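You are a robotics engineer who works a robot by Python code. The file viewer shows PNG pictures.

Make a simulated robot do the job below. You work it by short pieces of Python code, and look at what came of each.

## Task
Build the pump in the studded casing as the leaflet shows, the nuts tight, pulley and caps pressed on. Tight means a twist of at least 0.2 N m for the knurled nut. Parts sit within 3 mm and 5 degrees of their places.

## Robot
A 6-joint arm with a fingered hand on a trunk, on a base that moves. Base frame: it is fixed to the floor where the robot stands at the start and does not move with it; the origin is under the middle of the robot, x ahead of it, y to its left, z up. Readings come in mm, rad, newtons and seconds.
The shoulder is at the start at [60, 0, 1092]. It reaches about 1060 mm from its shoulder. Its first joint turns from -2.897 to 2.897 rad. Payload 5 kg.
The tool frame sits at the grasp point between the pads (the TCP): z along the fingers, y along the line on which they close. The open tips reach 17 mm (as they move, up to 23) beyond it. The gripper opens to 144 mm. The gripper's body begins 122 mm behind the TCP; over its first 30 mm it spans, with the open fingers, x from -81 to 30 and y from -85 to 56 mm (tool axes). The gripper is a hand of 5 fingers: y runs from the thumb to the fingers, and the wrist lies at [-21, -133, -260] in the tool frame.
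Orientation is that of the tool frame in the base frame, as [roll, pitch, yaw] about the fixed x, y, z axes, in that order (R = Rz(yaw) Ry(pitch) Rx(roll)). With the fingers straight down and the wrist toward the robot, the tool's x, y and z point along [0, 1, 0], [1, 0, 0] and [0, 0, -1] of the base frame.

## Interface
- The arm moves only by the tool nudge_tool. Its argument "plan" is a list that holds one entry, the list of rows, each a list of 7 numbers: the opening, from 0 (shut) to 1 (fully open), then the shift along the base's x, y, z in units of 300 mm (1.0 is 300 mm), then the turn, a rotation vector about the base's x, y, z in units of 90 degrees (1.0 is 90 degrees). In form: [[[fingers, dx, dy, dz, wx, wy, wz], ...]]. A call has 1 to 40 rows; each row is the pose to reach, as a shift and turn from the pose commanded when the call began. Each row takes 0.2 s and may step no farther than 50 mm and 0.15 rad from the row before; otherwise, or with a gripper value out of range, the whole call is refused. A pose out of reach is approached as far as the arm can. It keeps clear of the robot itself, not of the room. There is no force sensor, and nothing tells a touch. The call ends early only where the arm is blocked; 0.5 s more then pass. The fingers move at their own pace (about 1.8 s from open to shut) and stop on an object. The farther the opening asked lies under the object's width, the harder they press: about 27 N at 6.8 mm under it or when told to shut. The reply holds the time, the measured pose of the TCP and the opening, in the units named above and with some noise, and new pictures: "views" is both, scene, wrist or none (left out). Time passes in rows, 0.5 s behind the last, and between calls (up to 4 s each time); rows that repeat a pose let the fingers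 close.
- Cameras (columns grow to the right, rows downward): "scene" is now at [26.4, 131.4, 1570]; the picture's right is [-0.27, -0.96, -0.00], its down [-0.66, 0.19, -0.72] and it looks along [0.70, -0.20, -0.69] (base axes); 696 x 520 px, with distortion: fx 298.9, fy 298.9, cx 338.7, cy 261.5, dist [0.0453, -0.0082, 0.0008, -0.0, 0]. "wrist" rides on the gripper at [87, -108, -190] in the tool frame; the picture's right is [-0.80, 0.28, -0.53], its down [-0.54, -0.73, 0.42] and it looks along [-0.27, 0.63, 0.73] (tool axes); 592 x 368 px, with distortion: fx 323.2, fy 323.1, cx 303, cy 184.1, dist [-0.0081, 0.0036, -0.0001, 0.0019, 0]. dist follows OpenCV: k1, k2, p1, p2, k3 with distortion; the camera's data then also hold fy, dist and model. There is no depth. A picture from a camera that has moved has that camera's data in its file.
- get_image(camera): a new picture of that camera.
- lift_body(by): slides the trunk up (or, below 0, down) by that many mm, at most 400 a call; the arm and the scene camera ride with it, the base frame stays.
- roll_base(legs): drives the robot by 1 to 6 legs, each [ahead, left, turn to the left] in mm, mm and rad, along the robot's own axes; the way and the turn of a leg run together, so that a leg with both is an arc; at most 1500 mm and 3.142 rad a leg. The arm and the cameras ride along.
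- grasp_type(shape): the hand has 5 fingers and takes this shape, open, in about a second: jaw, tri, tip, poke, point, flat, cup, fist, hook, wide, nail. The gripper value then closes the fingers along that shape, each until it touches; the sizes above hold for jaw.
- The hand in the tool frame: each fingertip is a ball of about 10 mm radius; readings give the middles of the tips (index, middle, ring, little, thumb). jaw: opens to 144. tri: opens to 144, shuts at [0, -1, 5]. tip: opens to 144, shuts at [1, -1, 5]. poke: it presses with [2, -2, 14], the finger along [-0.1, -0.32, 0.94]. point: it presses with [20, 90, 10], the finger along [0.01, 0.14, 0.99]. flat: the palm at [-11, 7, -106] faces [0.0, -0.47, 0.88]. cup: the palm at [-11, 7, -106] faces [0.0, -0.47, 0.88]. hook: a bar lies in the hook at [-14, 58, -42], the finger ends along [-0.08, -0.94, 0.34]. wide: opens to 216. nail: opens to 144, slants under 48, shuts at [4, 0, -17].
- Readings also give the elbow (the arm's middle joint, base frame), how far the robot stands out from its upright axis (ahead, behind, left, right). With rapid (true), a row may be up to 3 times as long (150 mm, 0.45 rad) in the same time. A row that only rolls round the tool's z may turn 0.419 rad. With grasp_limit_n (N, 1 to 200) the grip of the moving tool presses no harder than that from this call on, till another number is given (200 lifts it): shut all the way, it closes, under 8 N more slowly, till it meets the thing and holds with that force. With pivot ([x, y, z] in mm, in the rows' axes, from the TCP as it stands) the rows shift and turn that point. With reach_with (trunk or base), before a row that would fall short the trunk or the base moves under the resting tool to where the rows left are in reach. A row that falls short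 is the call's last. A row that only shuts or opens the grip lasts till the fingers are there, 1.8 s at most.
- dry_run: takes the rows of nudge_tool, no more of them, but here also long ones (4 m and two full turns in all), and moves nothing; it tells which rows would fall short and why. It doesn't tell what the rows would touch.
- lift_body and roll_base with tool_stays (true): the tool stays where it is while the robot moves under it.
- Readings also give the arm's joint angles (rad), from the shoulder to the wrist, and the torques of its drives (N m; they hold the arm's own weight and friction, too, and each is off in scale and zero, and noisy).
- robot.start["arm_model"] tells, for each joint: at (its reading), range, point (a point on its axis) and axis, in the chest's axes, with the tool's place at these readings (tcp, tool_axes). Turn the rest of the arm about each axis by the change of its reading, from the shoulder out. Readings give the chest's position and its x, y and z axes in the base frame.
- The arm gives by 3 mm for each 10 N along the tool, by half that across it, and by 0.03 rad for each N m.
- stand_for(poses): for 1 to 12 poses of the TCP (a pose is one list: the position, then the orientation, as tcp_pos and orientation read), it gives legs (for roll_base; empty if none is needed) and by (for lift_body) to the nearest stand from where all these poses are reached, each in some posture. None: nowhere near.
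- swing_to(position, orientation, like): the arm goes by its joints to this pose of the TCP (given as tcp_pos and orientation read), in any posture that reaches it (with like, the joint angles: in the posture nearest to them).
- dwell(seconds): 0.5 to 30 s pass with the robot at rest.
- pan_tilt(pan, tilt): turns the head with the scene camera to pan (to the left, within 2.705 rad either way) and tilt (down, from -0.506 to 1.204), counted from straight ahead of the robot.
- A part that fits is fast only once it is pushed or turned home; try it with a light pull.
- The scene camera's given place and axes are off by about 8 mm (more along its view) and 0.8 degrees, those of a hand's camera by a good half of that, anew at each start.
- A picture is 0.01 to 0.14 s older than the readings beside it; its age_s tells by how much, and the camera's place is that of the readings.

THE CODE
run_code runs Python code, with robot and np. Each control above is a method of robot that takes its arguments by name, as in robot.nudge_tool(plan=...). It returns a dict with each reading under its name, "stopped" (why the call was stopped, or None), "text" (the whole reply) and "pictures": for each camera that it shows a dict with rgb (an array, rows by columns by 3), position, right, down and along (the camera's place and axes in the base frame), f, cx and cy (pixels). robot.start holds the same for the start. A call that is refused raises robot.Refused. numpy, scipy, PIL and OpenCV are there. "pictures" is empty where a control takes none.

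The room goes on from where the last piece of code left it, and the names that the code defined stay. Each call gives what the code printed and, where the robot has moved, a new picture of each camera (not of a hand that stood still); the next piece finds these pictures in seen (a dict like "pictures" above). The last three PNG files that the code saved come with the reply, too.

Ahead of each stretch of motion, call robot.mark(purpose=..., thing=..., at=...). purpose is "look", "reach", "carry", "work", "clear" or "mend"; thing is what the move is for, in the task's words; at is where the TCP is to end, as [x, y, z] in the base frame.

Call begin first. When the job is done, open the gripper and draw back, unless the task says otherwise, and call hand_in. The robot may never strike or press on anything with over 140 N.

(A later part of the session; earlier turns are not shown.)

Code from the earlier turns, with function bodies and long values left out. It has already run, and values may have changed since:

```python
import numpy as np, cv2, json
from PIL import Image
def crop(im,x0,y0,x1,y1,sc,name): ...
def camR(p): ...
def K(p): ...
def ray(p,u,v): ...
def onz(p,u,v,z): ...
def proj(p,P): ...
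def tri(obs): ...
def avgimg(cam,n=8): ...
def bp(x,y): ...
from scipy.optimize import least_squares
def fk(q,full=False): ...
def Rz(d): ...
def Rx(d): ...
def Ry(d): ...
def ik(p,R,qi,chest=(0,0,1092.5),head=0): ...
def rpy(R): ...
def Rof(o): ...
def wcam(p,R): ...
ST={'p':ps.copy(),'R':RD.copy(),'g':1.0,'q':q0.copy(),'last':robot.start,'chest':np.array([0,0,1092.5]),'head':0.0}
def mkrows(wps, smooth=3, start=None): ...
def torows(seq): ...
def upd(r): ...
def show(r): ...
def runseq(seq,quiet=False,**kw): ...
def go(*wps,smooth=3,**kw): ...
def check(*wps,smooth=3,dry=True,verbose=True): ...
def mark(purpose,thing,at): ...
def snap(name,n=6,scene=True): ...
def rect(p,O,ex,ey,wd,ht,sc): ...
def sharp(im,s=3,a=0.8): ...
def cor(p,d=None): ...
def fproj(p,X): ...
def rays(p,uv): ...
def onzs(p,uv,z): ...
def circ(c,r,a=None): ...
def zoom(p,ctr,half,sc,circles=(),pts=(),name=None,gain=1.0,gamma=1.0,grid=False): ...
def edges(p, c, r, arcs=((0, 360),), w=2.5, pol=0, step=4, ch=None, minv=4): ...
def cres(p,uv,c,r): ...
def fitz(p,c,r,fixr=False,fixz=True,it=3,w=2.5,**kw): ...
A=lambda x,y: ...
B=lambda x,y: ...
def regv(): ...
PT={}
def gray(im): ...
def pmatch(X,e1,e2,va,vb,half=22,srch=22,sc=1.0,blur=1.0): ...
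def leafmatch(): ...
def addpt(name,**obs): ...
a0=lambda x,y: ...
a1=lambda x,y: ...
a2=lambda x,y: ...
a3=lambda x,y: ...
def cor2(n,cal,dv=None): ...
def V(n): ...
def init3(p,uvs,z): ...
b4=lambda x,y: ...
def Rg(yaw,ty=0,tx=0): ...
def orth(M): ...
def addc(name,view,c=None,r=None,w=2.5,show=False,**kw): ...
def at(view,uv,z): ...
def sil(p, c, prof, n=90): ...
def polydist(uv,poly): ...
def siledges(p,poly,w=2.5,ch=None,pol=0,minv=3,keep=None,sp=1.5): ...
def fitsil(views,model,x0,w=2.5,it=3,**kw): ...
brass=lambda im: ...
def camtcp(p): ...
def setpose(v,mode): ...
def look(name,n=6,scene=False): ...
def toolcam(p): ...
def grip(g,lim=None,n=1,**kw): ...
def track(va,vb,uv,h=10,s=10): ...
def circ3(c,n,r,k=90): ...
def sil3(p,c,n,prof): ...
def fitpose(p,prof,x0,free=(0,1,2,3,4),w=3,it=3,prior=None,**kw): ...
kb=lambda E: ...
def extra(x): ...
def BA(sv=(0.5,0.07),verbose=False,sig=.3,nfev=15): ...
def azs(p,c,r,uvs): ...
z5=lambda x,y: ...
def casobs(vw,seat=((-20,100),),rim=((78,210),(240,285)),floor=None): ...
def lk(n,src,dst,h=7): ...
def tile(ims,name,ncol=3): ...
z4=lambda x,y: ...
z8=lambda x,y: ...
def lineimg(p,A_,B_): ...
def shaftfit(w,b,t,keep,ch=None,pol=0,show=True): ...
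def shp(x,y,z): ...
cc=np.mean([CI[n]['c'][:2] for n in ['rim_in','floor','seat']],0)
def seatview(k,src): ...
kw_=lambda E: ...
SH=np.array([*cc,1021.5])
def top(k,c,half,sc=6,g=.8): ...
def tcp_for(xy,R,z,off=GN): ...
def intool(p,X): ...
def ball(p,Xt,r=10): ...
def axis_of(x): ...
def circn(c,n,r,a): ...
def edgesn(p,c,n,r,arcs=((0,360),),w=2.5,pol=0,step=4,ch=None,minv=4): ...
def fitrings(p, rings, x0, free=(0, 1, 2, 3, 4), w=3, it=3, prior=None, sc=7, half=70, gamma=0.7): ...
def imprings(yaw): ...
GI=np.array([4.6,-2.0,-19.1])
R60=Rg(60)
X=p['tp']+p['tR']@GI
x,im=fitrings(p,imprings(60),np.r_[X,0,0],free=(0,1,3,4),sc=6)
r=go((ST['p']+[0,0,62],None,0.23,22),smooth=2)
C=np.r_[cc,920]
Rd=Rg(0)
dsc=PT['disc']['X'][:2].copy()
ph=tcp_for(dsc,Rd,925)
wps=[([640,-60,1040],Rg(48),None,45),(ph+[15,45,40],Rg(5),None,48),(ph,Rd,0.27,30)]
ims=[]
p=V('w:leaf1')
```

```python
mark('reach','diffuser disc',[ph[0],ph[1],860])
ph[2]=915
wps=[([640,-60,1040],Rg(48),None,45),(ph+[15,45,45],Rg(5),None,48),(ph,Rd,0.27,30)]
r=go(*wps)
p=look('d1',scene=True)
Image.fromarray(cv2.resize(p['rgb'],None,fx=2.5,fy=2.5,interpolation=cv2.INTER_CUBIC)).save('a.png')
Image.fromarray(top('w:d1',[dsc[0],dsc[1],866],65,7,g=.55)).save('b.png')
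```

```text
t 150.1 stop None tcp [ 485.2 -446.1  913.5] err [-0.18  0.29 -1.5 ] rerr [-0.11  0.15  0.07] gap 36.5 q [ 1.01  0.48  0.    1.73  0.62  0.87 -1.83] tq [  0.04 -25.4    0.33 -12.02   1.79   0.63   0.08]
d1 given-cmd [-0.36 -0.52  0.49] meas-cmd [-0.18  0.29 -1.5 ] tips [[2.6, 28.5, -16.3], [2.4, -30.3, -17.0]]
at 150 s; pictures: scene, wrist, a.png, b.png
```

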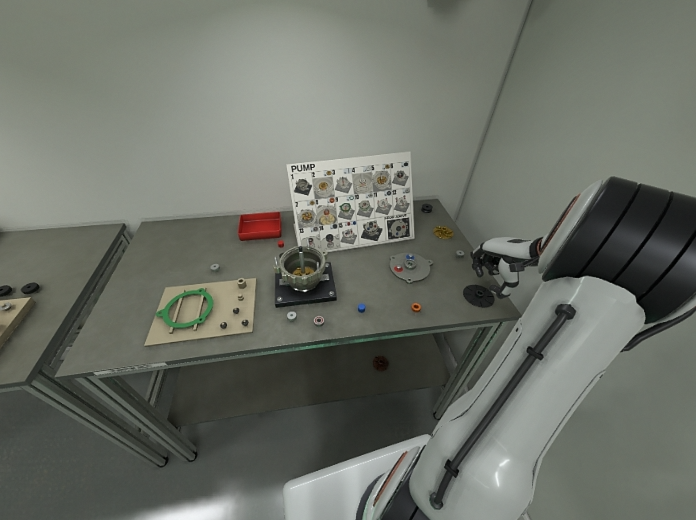

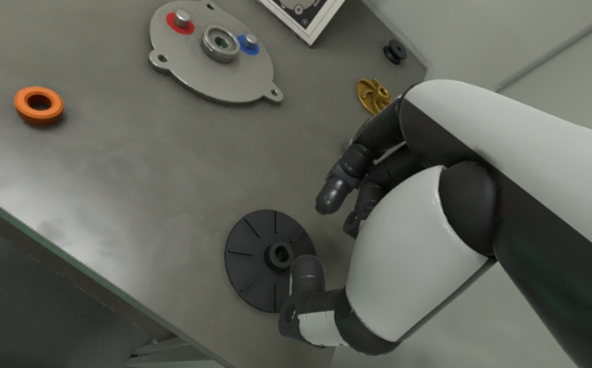

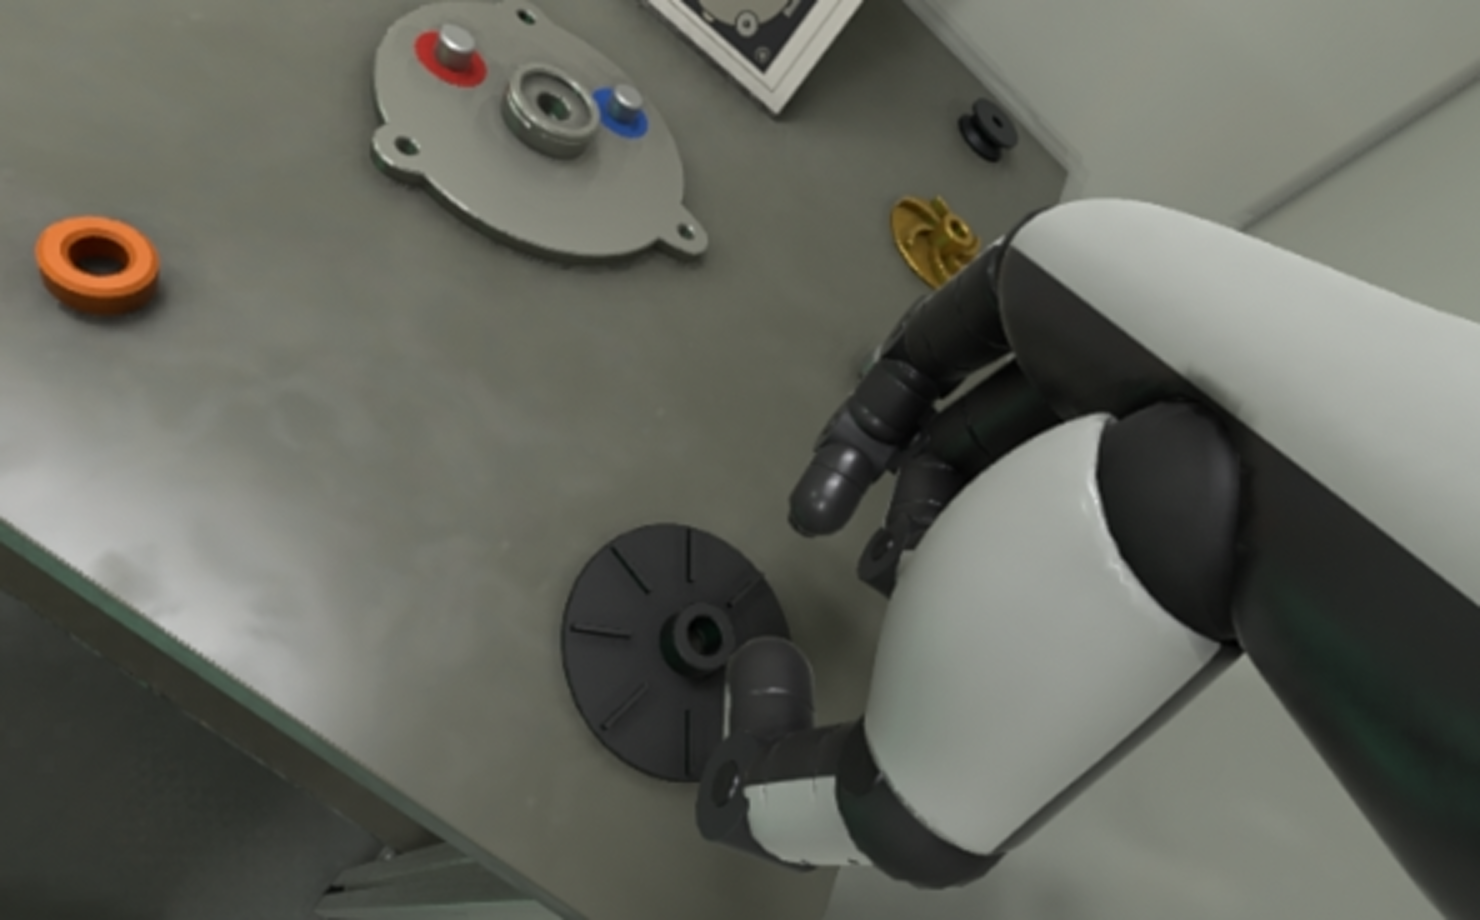

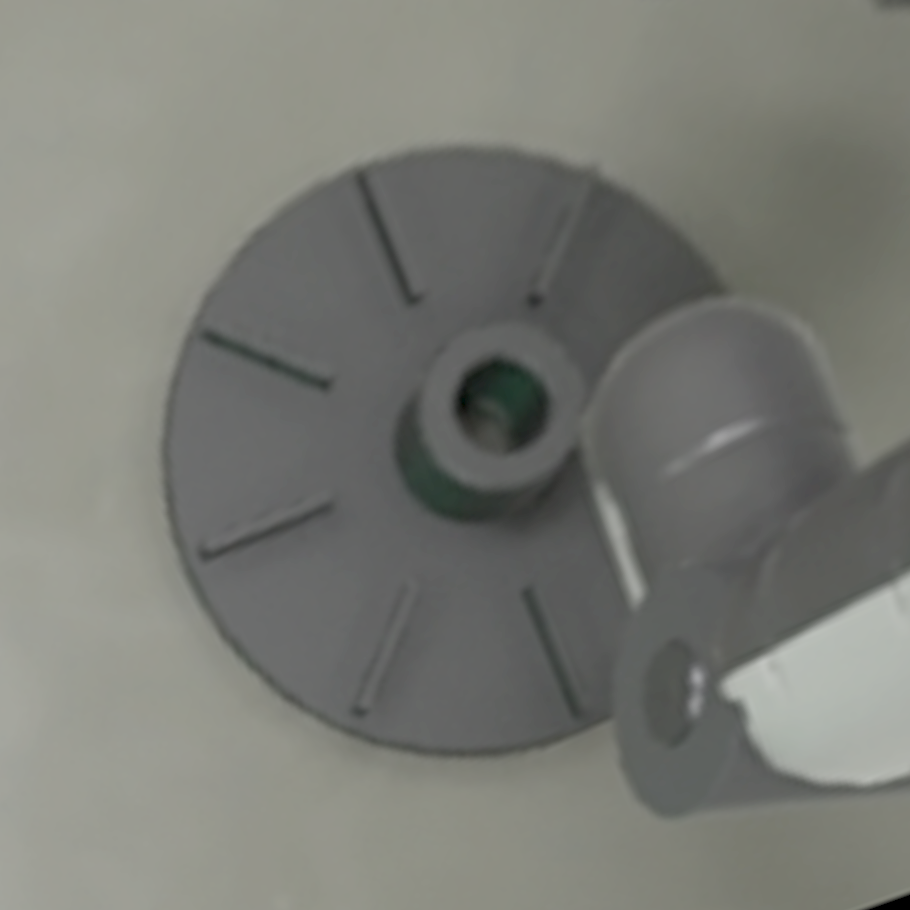

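```python
p=V('w:d1');g=np.array([485.2,-444.3])
Eb=edges(p,np.r_[g,862.5],43,arcs=((70,200),),pol=1,step=3,w=3)
Et=edges(p,np.r_[g,865],43,arcs=((-52,30),),pol=1,step=3,w=3)
Eh=edges(p,np.r_[g,878],6.5,pol=1,step=8,w=3,minv=2)
Eo=edges(p,np.r_[g,878],11.5,pol=-1,arcs=((90,200),),step=6,w=2,minv=2)
Ebase=edges(p,np.r_[g,865],11.5,pol=1,arcs=((100,190),),step=6,w=2,minv=2)
def fn(y): return np.r_[cres(p,Eb,np.r_[y[:2],862.5],y[2]),cres(p,Et,np.r_[y[:2],y[3]],y[2]),cres(p,Eh,np.r_[y[:2],y[4]],y[5]),cres(p,Eo,np.r_[y[:2],y[4]],y[6]),cres(p,Ebase,np.r_[y[:2],y[3]],y[6])]
s=least_squares(fn,np.r_[g,43,865,878,6.5,11.5],loss='cauchy',f_scale=.3);y=s.x;print(y,[len(e) for e in (Eb,Et,Eh,Eo,Ebase)],np.median(abs(s.fun)))
zoom(p,np.r_[y[:2],870],60,9,circles=[(np.r_[y[:2],862.5],y[2]),(np.r_[y[:2],y[3]],y[2]),(np.r_[y[:2],y[4]],y[5]),(np.r_[y[:2],y[4]],y[6]),(np.r_[y[:2],y[3]],y[6])],gamma=.5,name='a.png');
```

```text
Traceback (most recent call last):
  File "code108", line 7, in fn
    def fn(y): return np.r_[cres(p,Eb,np.r_[y[:2],862.5],y[2]),cres(p,Et,np.r_[y[:2],y[3]],y[2]),cres(p,Eh,np.r_[y[:2],y[4]],y[5]),cres(p,Eo,np.r_[y[:2],y[4]],y[6]),cres(p,Ebase,np.r_[y[:2],y[3]],y[6])]
                                                                                                                                                                     ~~~~^^^^^^^^^^^^^^^^^^^^^^^^^^^^^^^^
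  File "code9", line 67, in cres
    X=onzs(p,uv,c[2]);d=X[:,:2]-np.array(c[:2]);a=np.arctan2(d[:,1],d[:,0])
  File "code9", line 21, in onzs
    d=rays(p,uv); return p['position']+d*((z-p['position'][2])/d[:,2])[:,None]
  File "code9", line 18, in rays
    x=cv2.undistortPoints(np.array(uv,float).reshape(-1,1,2),K(p),np.array(p['dist'],float))[:,0]
      ~~~~~~~~~~~~~~~~~~~^^^^^^^^^^^^^^^^^^^^^^^^^^^^^^^^^^^^^^^^^^^^^^^^^^^^^^^^^^^^^^^^^^^
cv2.error: OpenCV(4.12.0) /io/opencv/modules/calib3d/src/undistort.dispatch.cpp:347: error: (-215:Assertion failed) CV_IS_MAT(_src) && CV_IS_MAT(_dst) && (_src->rows == 1 || _src->cols == 1) && (_dst->rows == 1 || _dst->cols == 1) && _src->cols + _src->rows - 1 == _dst->rows + _dst->cols - 1 && (CV_MAT_TYPE(_src->type) == CV_32FC2 || CV_MAT_TYPE(_src->type) == CV_64FC2) && (CV_MAT_TYPE(_dst->type) == CV_32FC2 || CV_MAT_TYPE(_dst->type) == CV_64FC2) in function 'cvUndistortPointsInternal'
at 150 s; pictures: none, as the robot has not moved
```

```python
Eh=edges(p,np.r_[g,878],6.5,pol=1,step=8,w=3,minv=1)
Eo=edges(p,np.r_[g,878],11.5,pol=-1,arcs=((90,200),),step=6,w=2.5,minv=.7)
Ebase=edges(p,np.r_[g,865],11.5,pol=1,arcs=((100,190),),step=6,w=2.5,minv=.7)
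print([len(e) for e in (Eb,Et,Eh,Eo,Ebase)])
def fn(y): return np.r_[cres(p,Eb,np.r_[y[:2],862.5],y[2]),cres(p,Et,np.r_[y[:2],y[3]],y[2]),cres(p,Eh,np.r_[y[:2],y[4]],y[5]),cres(p,Eo,np.r_[y[:2],y[4]],y[6]) if len(Eo) else [],cres(p,Ebase,np.r_[y[:2],y[3]],y[6]) if len(Ebase) else []]
s=least_squares(fn,np.r_[g,43,865,878,6.5,11.5],loss='cauchy',f_scale=.3);y=s.x;print(y,np.median(abs(s.fun)))
zoom(p,np.r_[y[:2],870],60,9,circles=[(np.r_[y[:2],862.5],y[2]),(np.r_[y[:2],y[3]],y[2]),(np.r_[y[:2],y[4]],y[5]),(np.r_[y[:2],y[4]],y[6]),(np.r_[y[:2],y[3]],y[6])],gamma=.5,name='a.png');
```

```text
[44, 28, 45, 19, 14]
[ 486.04 -444.98   43.45  865.53  876.98    6.58   11.02] 0.14770009414725294
at 150 s; pictures: a.png
```

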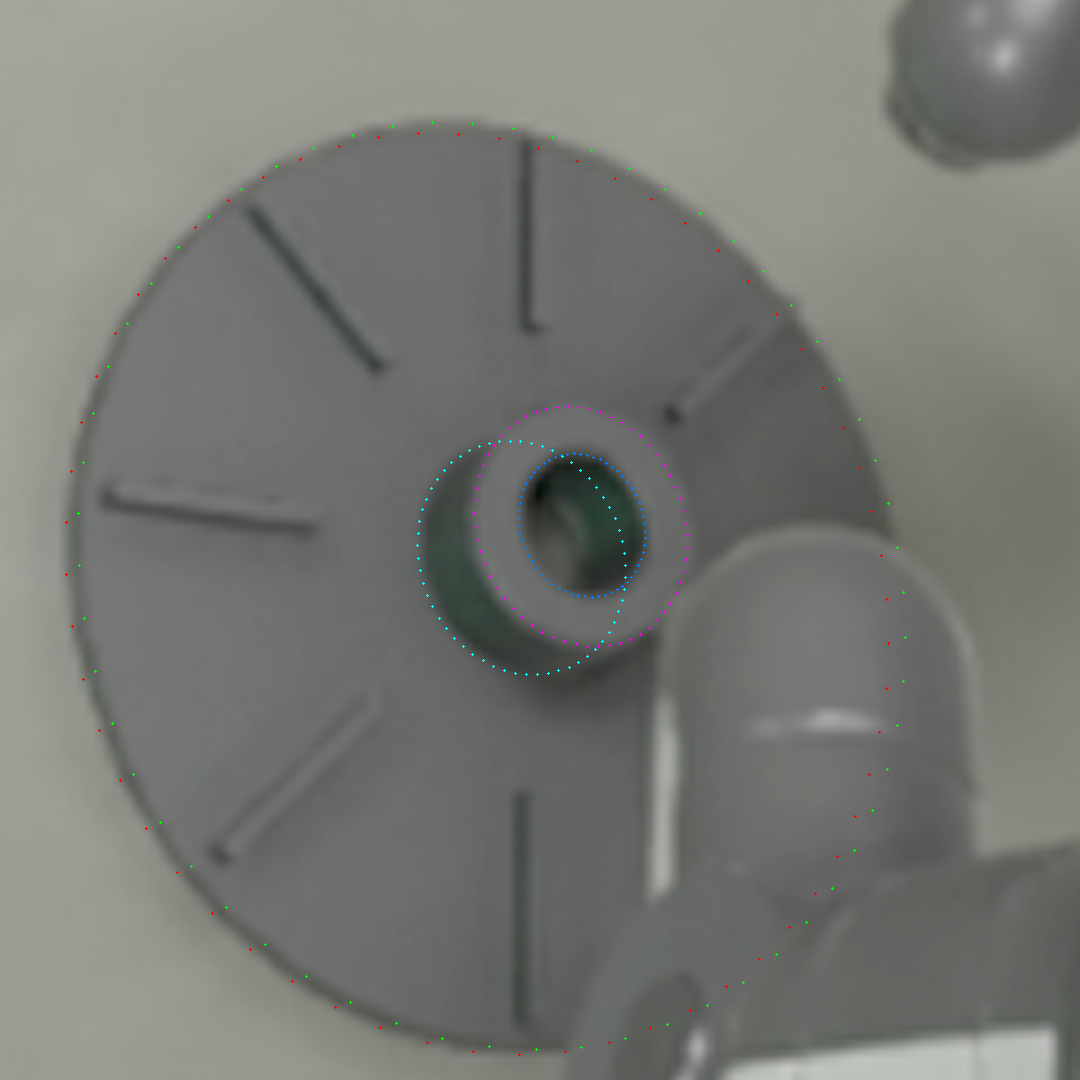

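```python
dsc=y[:2].copy()
pg=tcp_for(dsc,Rd,858.3,off=(4.0,-1.2,0))+[0,0.5,0]; print(pg)
r=go((pg+[0,0,20],None,0.22,18),(pg+[0,0,5],None,None,8),(pg,None,None,3),smooth=2)
p=look('d2')
c,r_,uv,e=fitz(p,np.r_[dsc,877],6.55,pol=1,step=8,minv=1);print('bore',c,r_,len(uv),e,intool(p,c))
zoom(p,np.r_[dsc,872],70,7,circles=[(np.r_[dsc,877],11),(np.r_[dsc,865.5],43.4)],gamma=.5,name='a.png');
```

```text
[ 487.24 -449.08  858.3 ]
t 152.0 stop None tcp [ 487.4 -449.   856.8] err [ 0.16  0.08 -1.5 ] rerr [-0.11  0.15  0.07] gap 31.8 q [ 1.01  0.57  0.    1.74  0.73  0.79 -1.93] tq [  0.09 -26.11   0.17 -11.63   1.72   0.88  -0.03]
d2 given-cmd [-0.43 -1.01 -0.23] meas-cmd [ 0.16  0.08 -1.5 ] tips [[2.5, 27.1, -16.3], [3.1, -27.3, -18.7]]
bore [ 485.9 -445.   877. ] 6.482533894994529 45 0.13048120000090932 [  4.35  -1.29 -19.45]
at 152 s; pictures: scene, wrist, a.png
```

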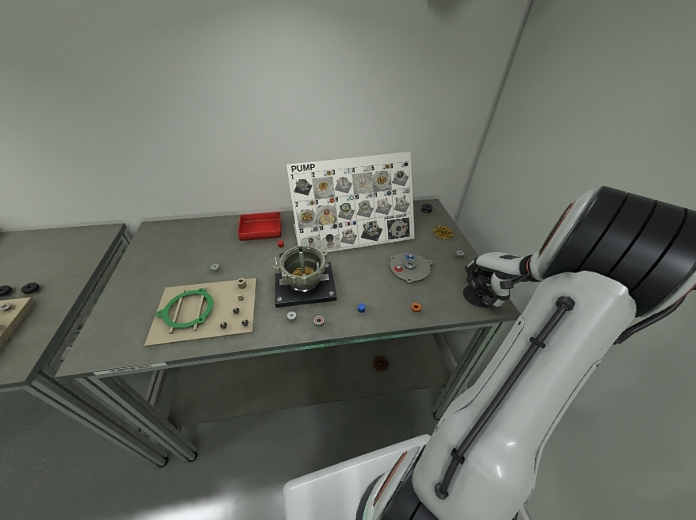

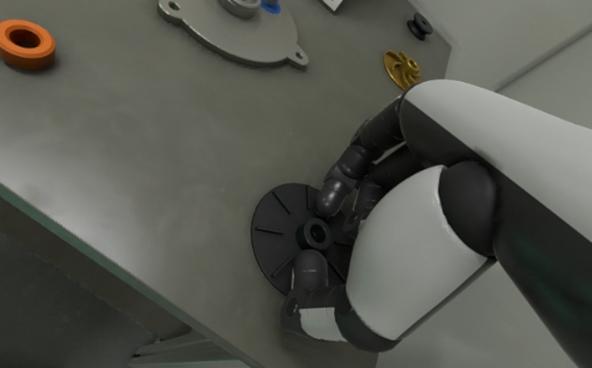

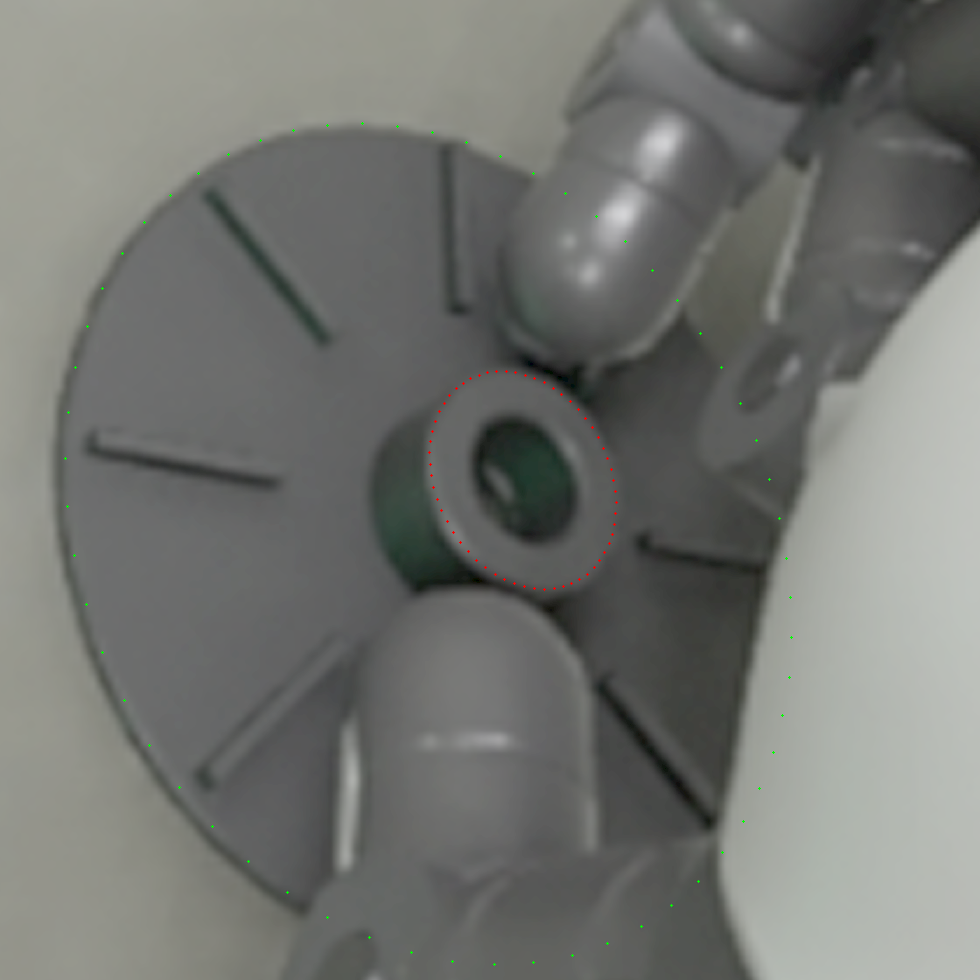

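```python
p1=ST['p']+[0,0,-1.2]
r=runseq([(p1,Rd,0.0)]*7,grasp_limit_n=22); print(r['fingertips'])
mark('carry','diffuser disc',[cc[0],cc[1],980])
r=go((ST['p']+[0,0,4],None,None,2),(ST['p']+[0,0,14],None,None,5),smooth=1); print(r['fingertips'])
p=look('d3')
def discrings(yaw):
    d=yaw
    return [(6.5,0,dict(pol=1,step=8,minv=1,arcs=((d-110,d+120),))),(43.4,-14.3,dict(pol=1,arcs=((d+70,d+160),),step=3)),(43.4,-11.5,dict(pol=1,arcs=((d+12,d+40),),step=3))]
X=p['tp']+p['tR']@np.array([4.6,-2,-20])
x,im=fitrings(p,discrings(0),np.r_[X,0,0],free=(0,1,3,4),sc=7,gamma=.5);tile([im],'a.png',1)
```

```text
t 153.9 stop None tcp [ 487.3 -448.5  856.3] err [ 0.06  0.58 -0.8 ] rerr [-0.11  0.09  0.07] gap 14.9 q [ 1.01  0.57  0.    1.74  0.74  0.79 -1.94] tq [  0.17 -25.68   0.1  -11.42   1.51   0.79  -0.02]
[[3.9, 15.1, -16.6], [-11.8, -5.1, -76.6], [-34.7, -9.2, -86.7], [-50.8, -10.1, -95.8], [2.7, -22.1, -18.1]]
t 155.0 stop None tcp [ 486.3 -446.8  872.5] err [-0.94  2.28  1.4 ] rerr [-0.23  0.09  0.07] gap 14.8 q [ 1.01  0.55  0.    1.74  0.71  0.81 -1.9 ] tq [  0.27 -25.24   0.21 -12.31   1.61   1.02   0.05]
[[3.9, 15.1, -16.6], [-11.9, -3.2, -83.0], [-35.8, -6.2, -92.8], [-52.7, -8.4, -99.4], [3.5, -21.4, -18.0]]
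d3 given-cmd [-1.23  1.05  1.42] meas-cmd [-0.94  2.28  1.4 ] tips [[3.9, 15.1, -16.6], [3.5, -21.4, -18.0]]
pose [ 483.56 -443.06  892.16    1.58   -0.22] tool [  4.64  -2.88 -20.  ] n [29, 25, 10] med 0.11
at 155 s; pictures: scene, wrist, a.png
```

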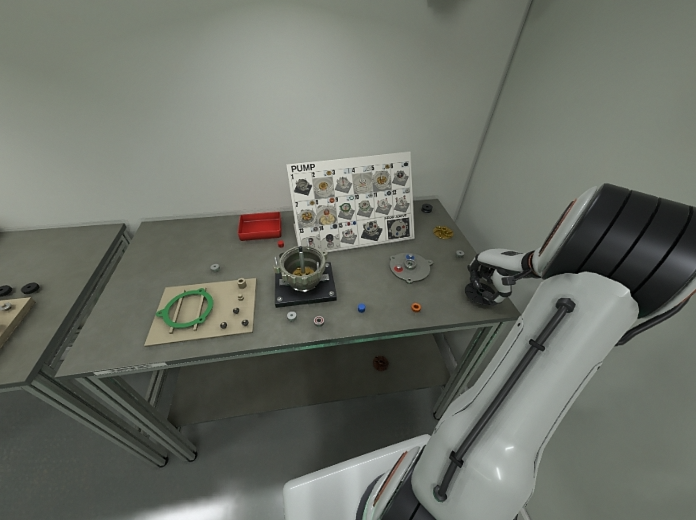

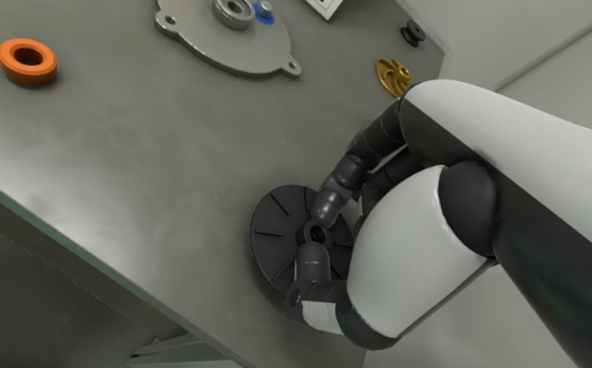

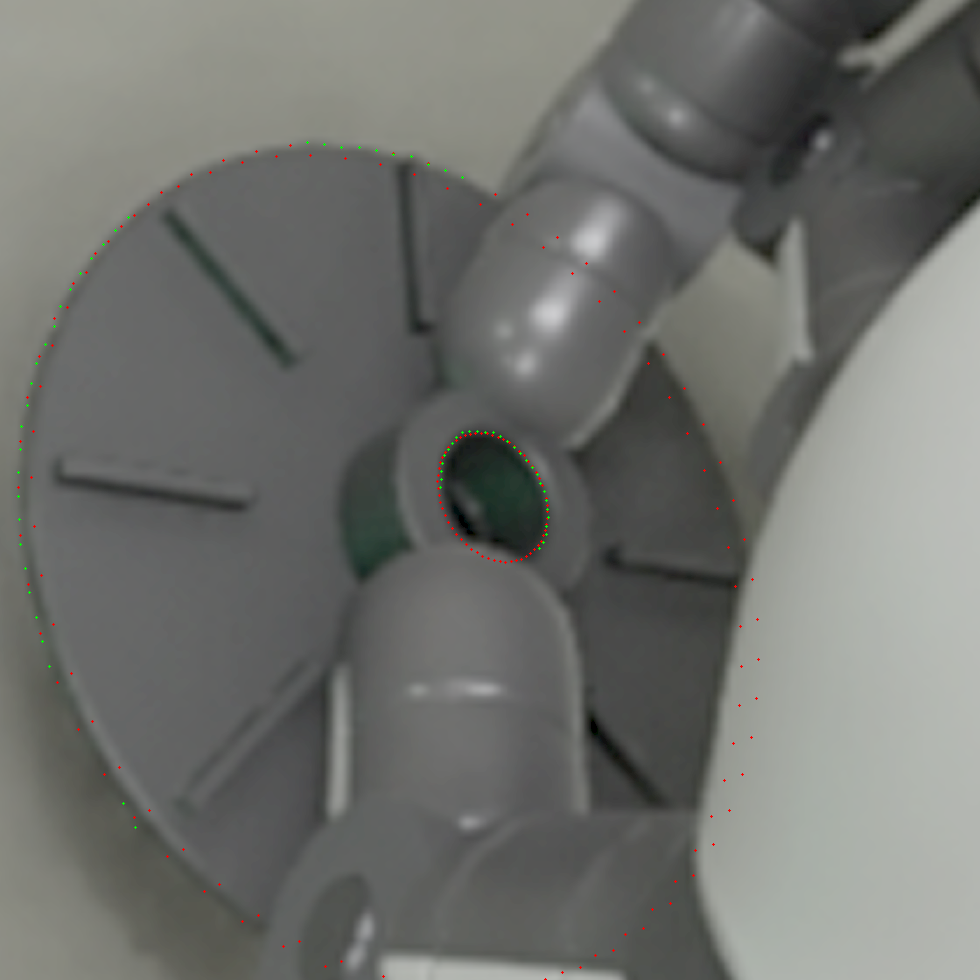

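```python
w=V('w:i11');u0=fproj(w,np.r_[cc,920]);uv=np.round(u0-70)+np.array([729,254])/6-0.5
print('shaft top i11',onz(w,*uv,1021.5))
ph=np.array([674.7,48.2,1023.5])
wps=[(ST['p']+[0,0,30],None,None,14),([540,-360,980],Rg(15),None,40),([650,-70,1032],Rg(52),None,42),(ph+[-2,-14,8],R60,None,32),(ph,None,None,10)]
Q=check(*wps,smooth=4,dry=False)
r=go(*wps,smooth=4); print(r['fingertips'])
p=look('d4')
X=p['tp']+p['tR']@np.array([4.6,-2.9,-20])
x,im=fitrings(p,discrings(60),np.r_[X,0,0],free=(0,1,3,4),sc=7,gamma=.5);tile([im],'a.png',1)
print('bottom',x[:3]-14.4*axis_of(x))
```

```text
shaft top i11 [ 668.91   48.71 1021.5 ]
rows 24 maxerr 0.0 qend [ 0.14  0.4   0.    1.55  0.37  1.21 -1.84] min|q6| 0.82 maxdq [0.07 0.03 0.   0.03 0.04 0.05 0.01]
t 160.9 stop None tcp [ 674.9   48.1 1023.1] err [ 0.2 -0.1 -0.4] rerr [ 0.05 -0.1  -0.29] gap 14.7 q [ 0.14  0.4   0.    1.55  0.37  1.21 -1.84] tq [  0.6  -24.91   0.29 -13.32   2.18   0.89  -0.05]
[[3.9, 15.1, -16.6], [-11.9, -3.2, -83.0], [-35.8, -6.2, -92.8], [-52.7, -8.4, -99.4], [3.5, -21.4, -18.0]]
d4 given-cmd [-0.22  0.77 -0.82] meas-cmd [ 0.2 -0.1 -0.4] tips [[3.9, 15.1, -16.6], [3.5, -21.4, -18.0]]
pose [ 669.44   48.54 1043.07    1.36    1.83] tool [  4.64  -2.51 -20.  ] n [29, 19, 10] med 0.14
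bottom [ 669.1    48.08 1028.68]
at 161 s; pictures: scene, wrist, a.png
```

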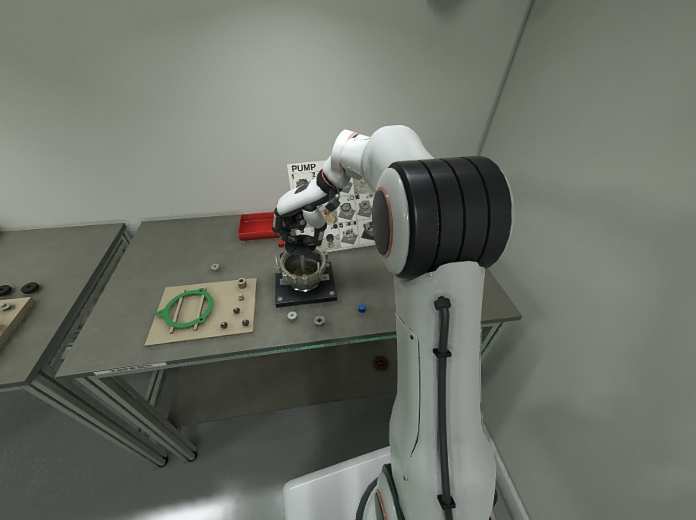

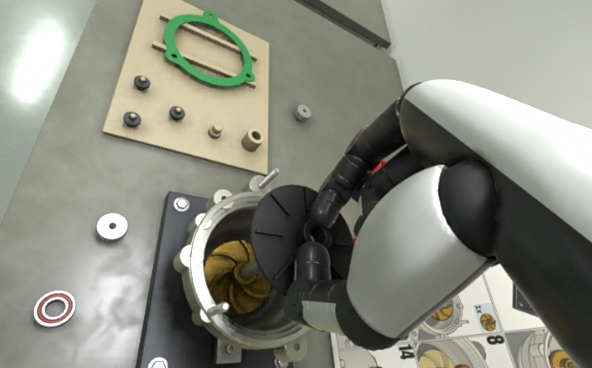

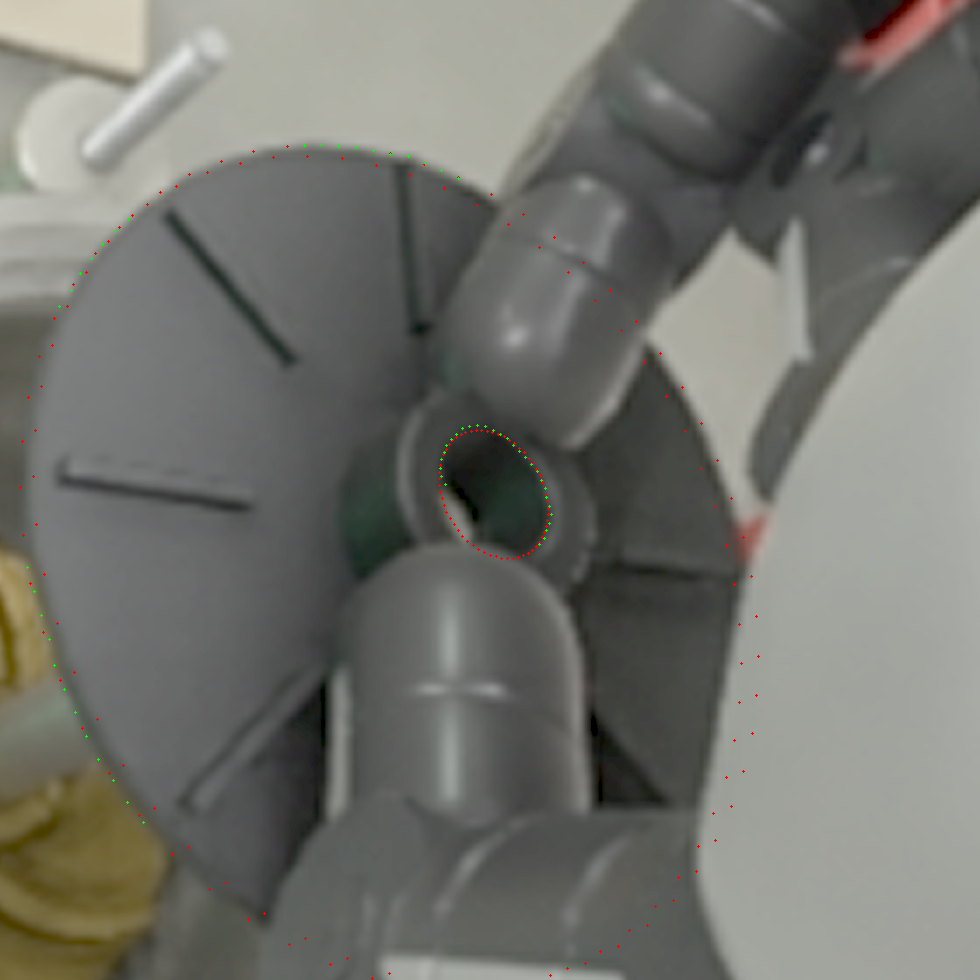

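```python
r=go((ST['p']+[0,0,-29],None,None,4),smooth=1)
ez=r['tcp_pos'][2]-ST['p'][2]
if ez<2.2 and r['joint torques'][1]<-24:
    r=go((np.r_[ST['p'][:2],977],None,None,6),smooth=1)
print(r['fingertips'])
p=look('d5')
X=p['tp']+p['tR']@np.array([4.6,-2.9,-20])
zoom(p,X,70,7,gamma=.5,name='a.png');
```

```text
t 162.9 stop None tcp [675.8  49.1 995.3] err [1.1 0.9 0.8] rerr [ 0.05 -0.1  -0.29] gap 14.7 q [ 0.14  0.43  0.    1.59  0.41  1.16 -1.87] tq [  0.1  -24.96   0.37 -13.46   2.1    0.97   0.01]
t 163.9 stop None tcp [674.   49.  976.9] err [-0.7  0.8 -0.1] rerr [ 0.05 -0.1  -0.29] gap 14.7 q [ 0.14  0.45  0.    1.61  0.44  1.12 -1.89] tq [  0.42 -25.61   0.3  -12.79   2.25   0.77  -0.03]
[[3.9, 15.1, -16.6], [-11.9, -3.2, -83.0], [-35.8, -6.2, -92.8], [-52.7, -8.4, -99.4], [3.5, -21.4, -18.0]]
d5 given-cmd [-0.22 -0.72 -0.93] meas-cmd [-0.7  0.8 -0.1] tips [[3.9, 15.1, -16.6], [3.5, -21.4, -18.0]]
at 164 s; pictures: scene, wrist, a.png
```

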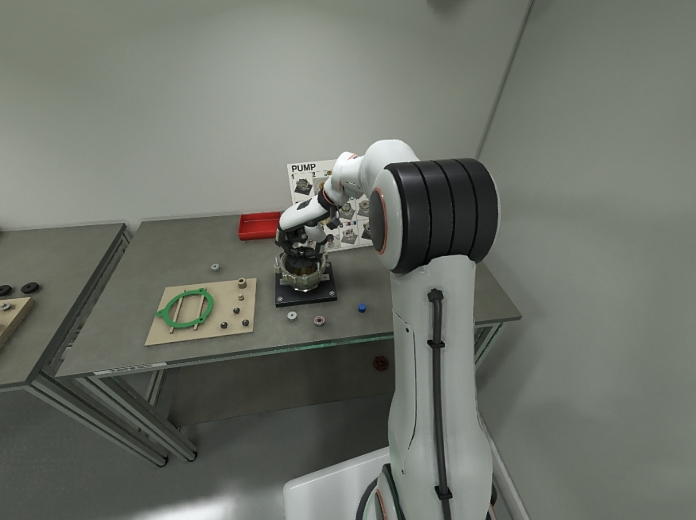

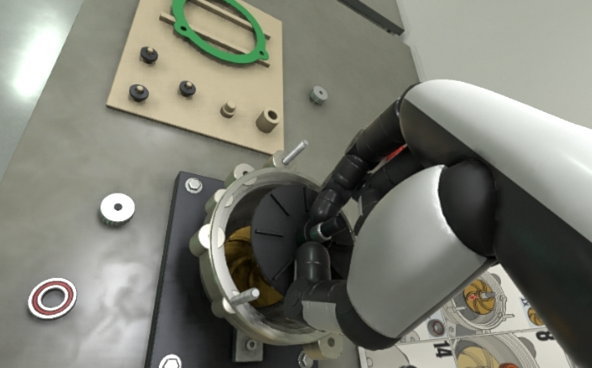

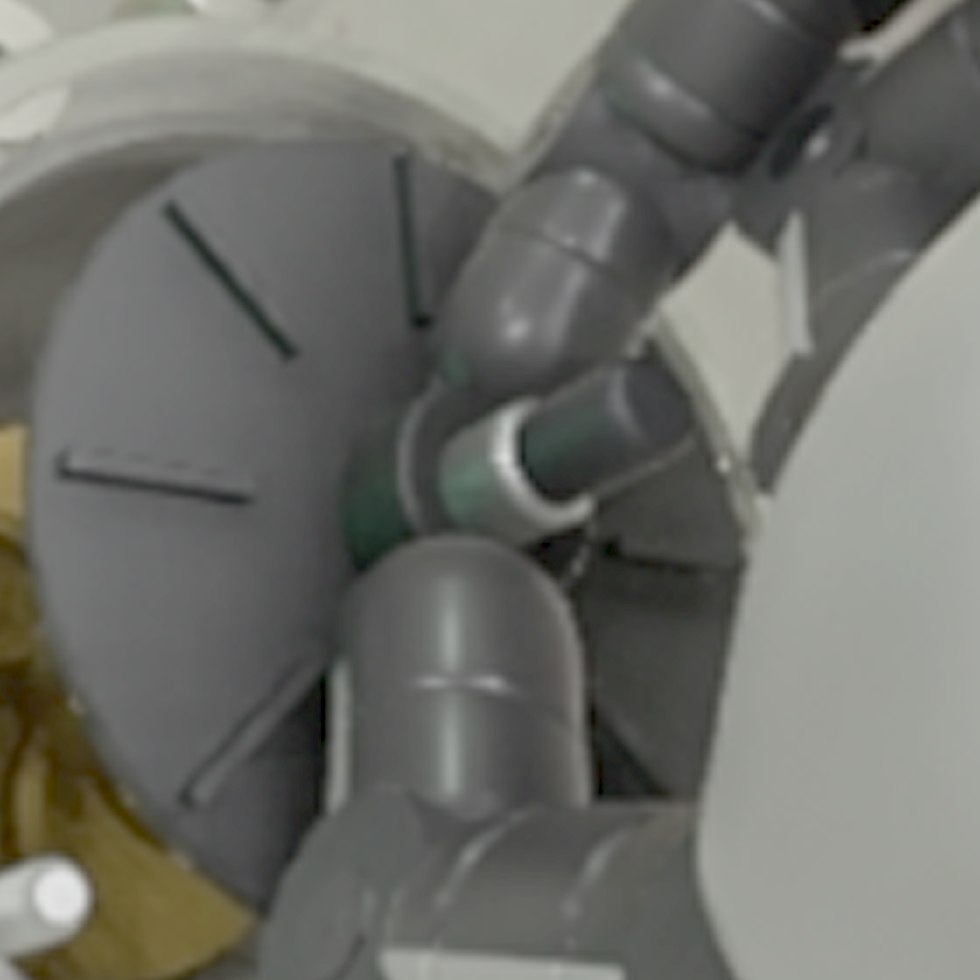

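```python
mark('clear','diffuser disc',ST['p']+[0,0,62])
r=grip(0.215,n=1)
r=go((ST['p']+[0,0,62],None,0.23,22),smooth=2)
p=look('d6',scene=True)
C=np.r_[cc,935]
x,im=fitrings(p,[(11,0,dict(pol=-1,step=8,minv=.7,arcs=((140,260),))),(43.4,-11.5,dict(arcs=((-30,130),),step=3,minv=1))],np.r_[C,0,0],free=(2,),w=6,sc=6,gamma=.5)
tile([im,zoom(V('s:d6'),C,35,12,gamma=.6)],'a.png',2)
```

```text
t 165.4 stop None tcp [674.   49.5 976.9] err [-0.7  1.3 -0.1] rerr [ 0.05 -0.1  -0.29] gap 31.3 q [ 0.14  0.45  0.    1.61  0.44  1.12 -1.89] tq [ -0.08 -25.23   0.13 -13.01   2.13   0.84  -0.01]
t 166.6 stop None tcp [ 674.2   48.3 1038. ] err [-0.5  0.1 -1. ] rerr [-0.01 -0.19 -0.29] gap 32.5 q [ 0.14  0.39  0.    1.53  0.35  1.24 -1.83] tq [  0.37 -24.     0.35 -13.62   2.21   0.8    0.03]
d6 given-cmd [-0.42  1.62  0.77] meas-cmd [-0.5  0.1 -1. ] tips [[3.1, 26.1, -16.8], [2.5, -28.0, -17.7]]
pose [669.68  48.32 937.64   0.     0.  ] tool [  3.95  -2.87 101.13] n [15, 51] med 0.23
at 167 s; pictures: scene, wrist, a.png
```

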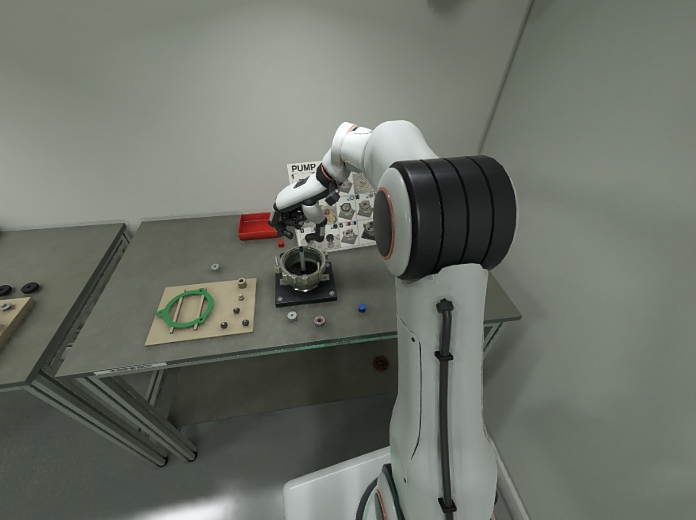

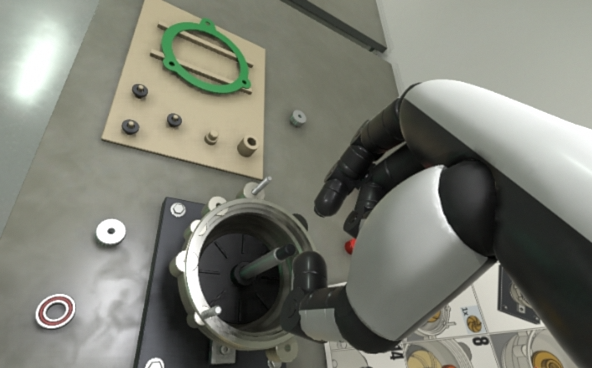

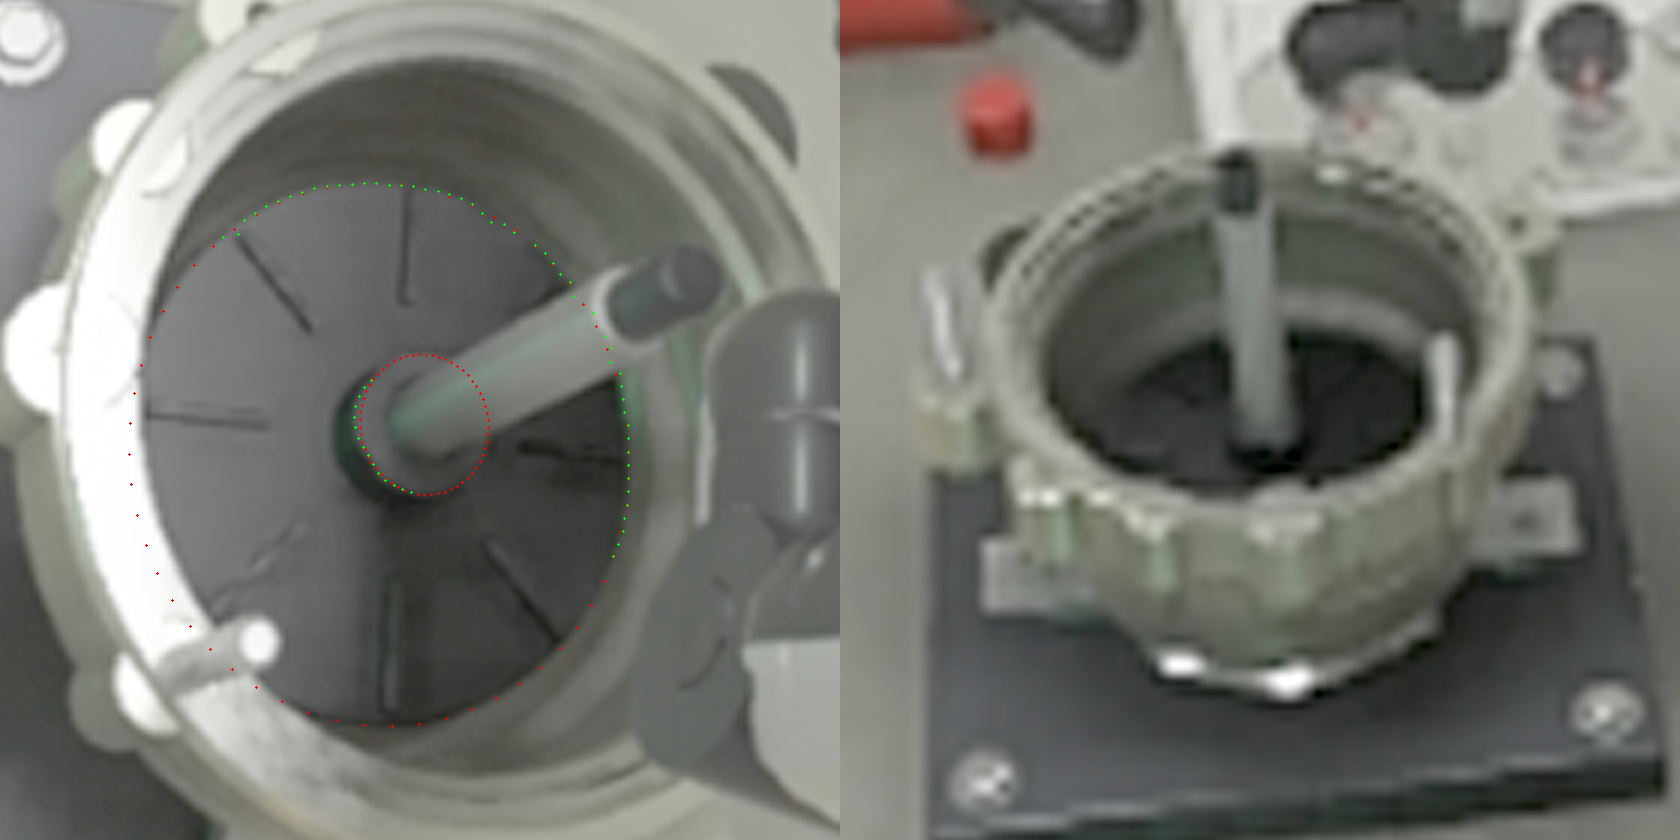

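```python
w=V('w:i11');x,im=fitrings(w,[(36.2,-15.9,dict(pol=-1,ch=[1,0,-1],arcs=((-70,130),),step=3))],np.r_[cc,920,0,0],free=(2,),w=4,sc=6)
ims=[]
for k in ['w:d1','w:d2','s:d1']:
    w=V(k)
    ims.append(zoom(w,np.array([791,-503,872.]),30,10,grid=True,gamma=.7))
    ims.append(zoom(w,np.array([946,-515,872.]),30,10,grid=True,gamma=.6))
    ims.append(zoom(w,np.array([495,-243,872.]),30,10,grid=True,gamma=.7))
tile(ims,'a.png',3)
```

```text
pose [669.68  48.32 921.07   0.     0.  ] tool [  4.84  -2.1  118.73] n [57] med 0.51
at 167 s; pictures: a.png
```

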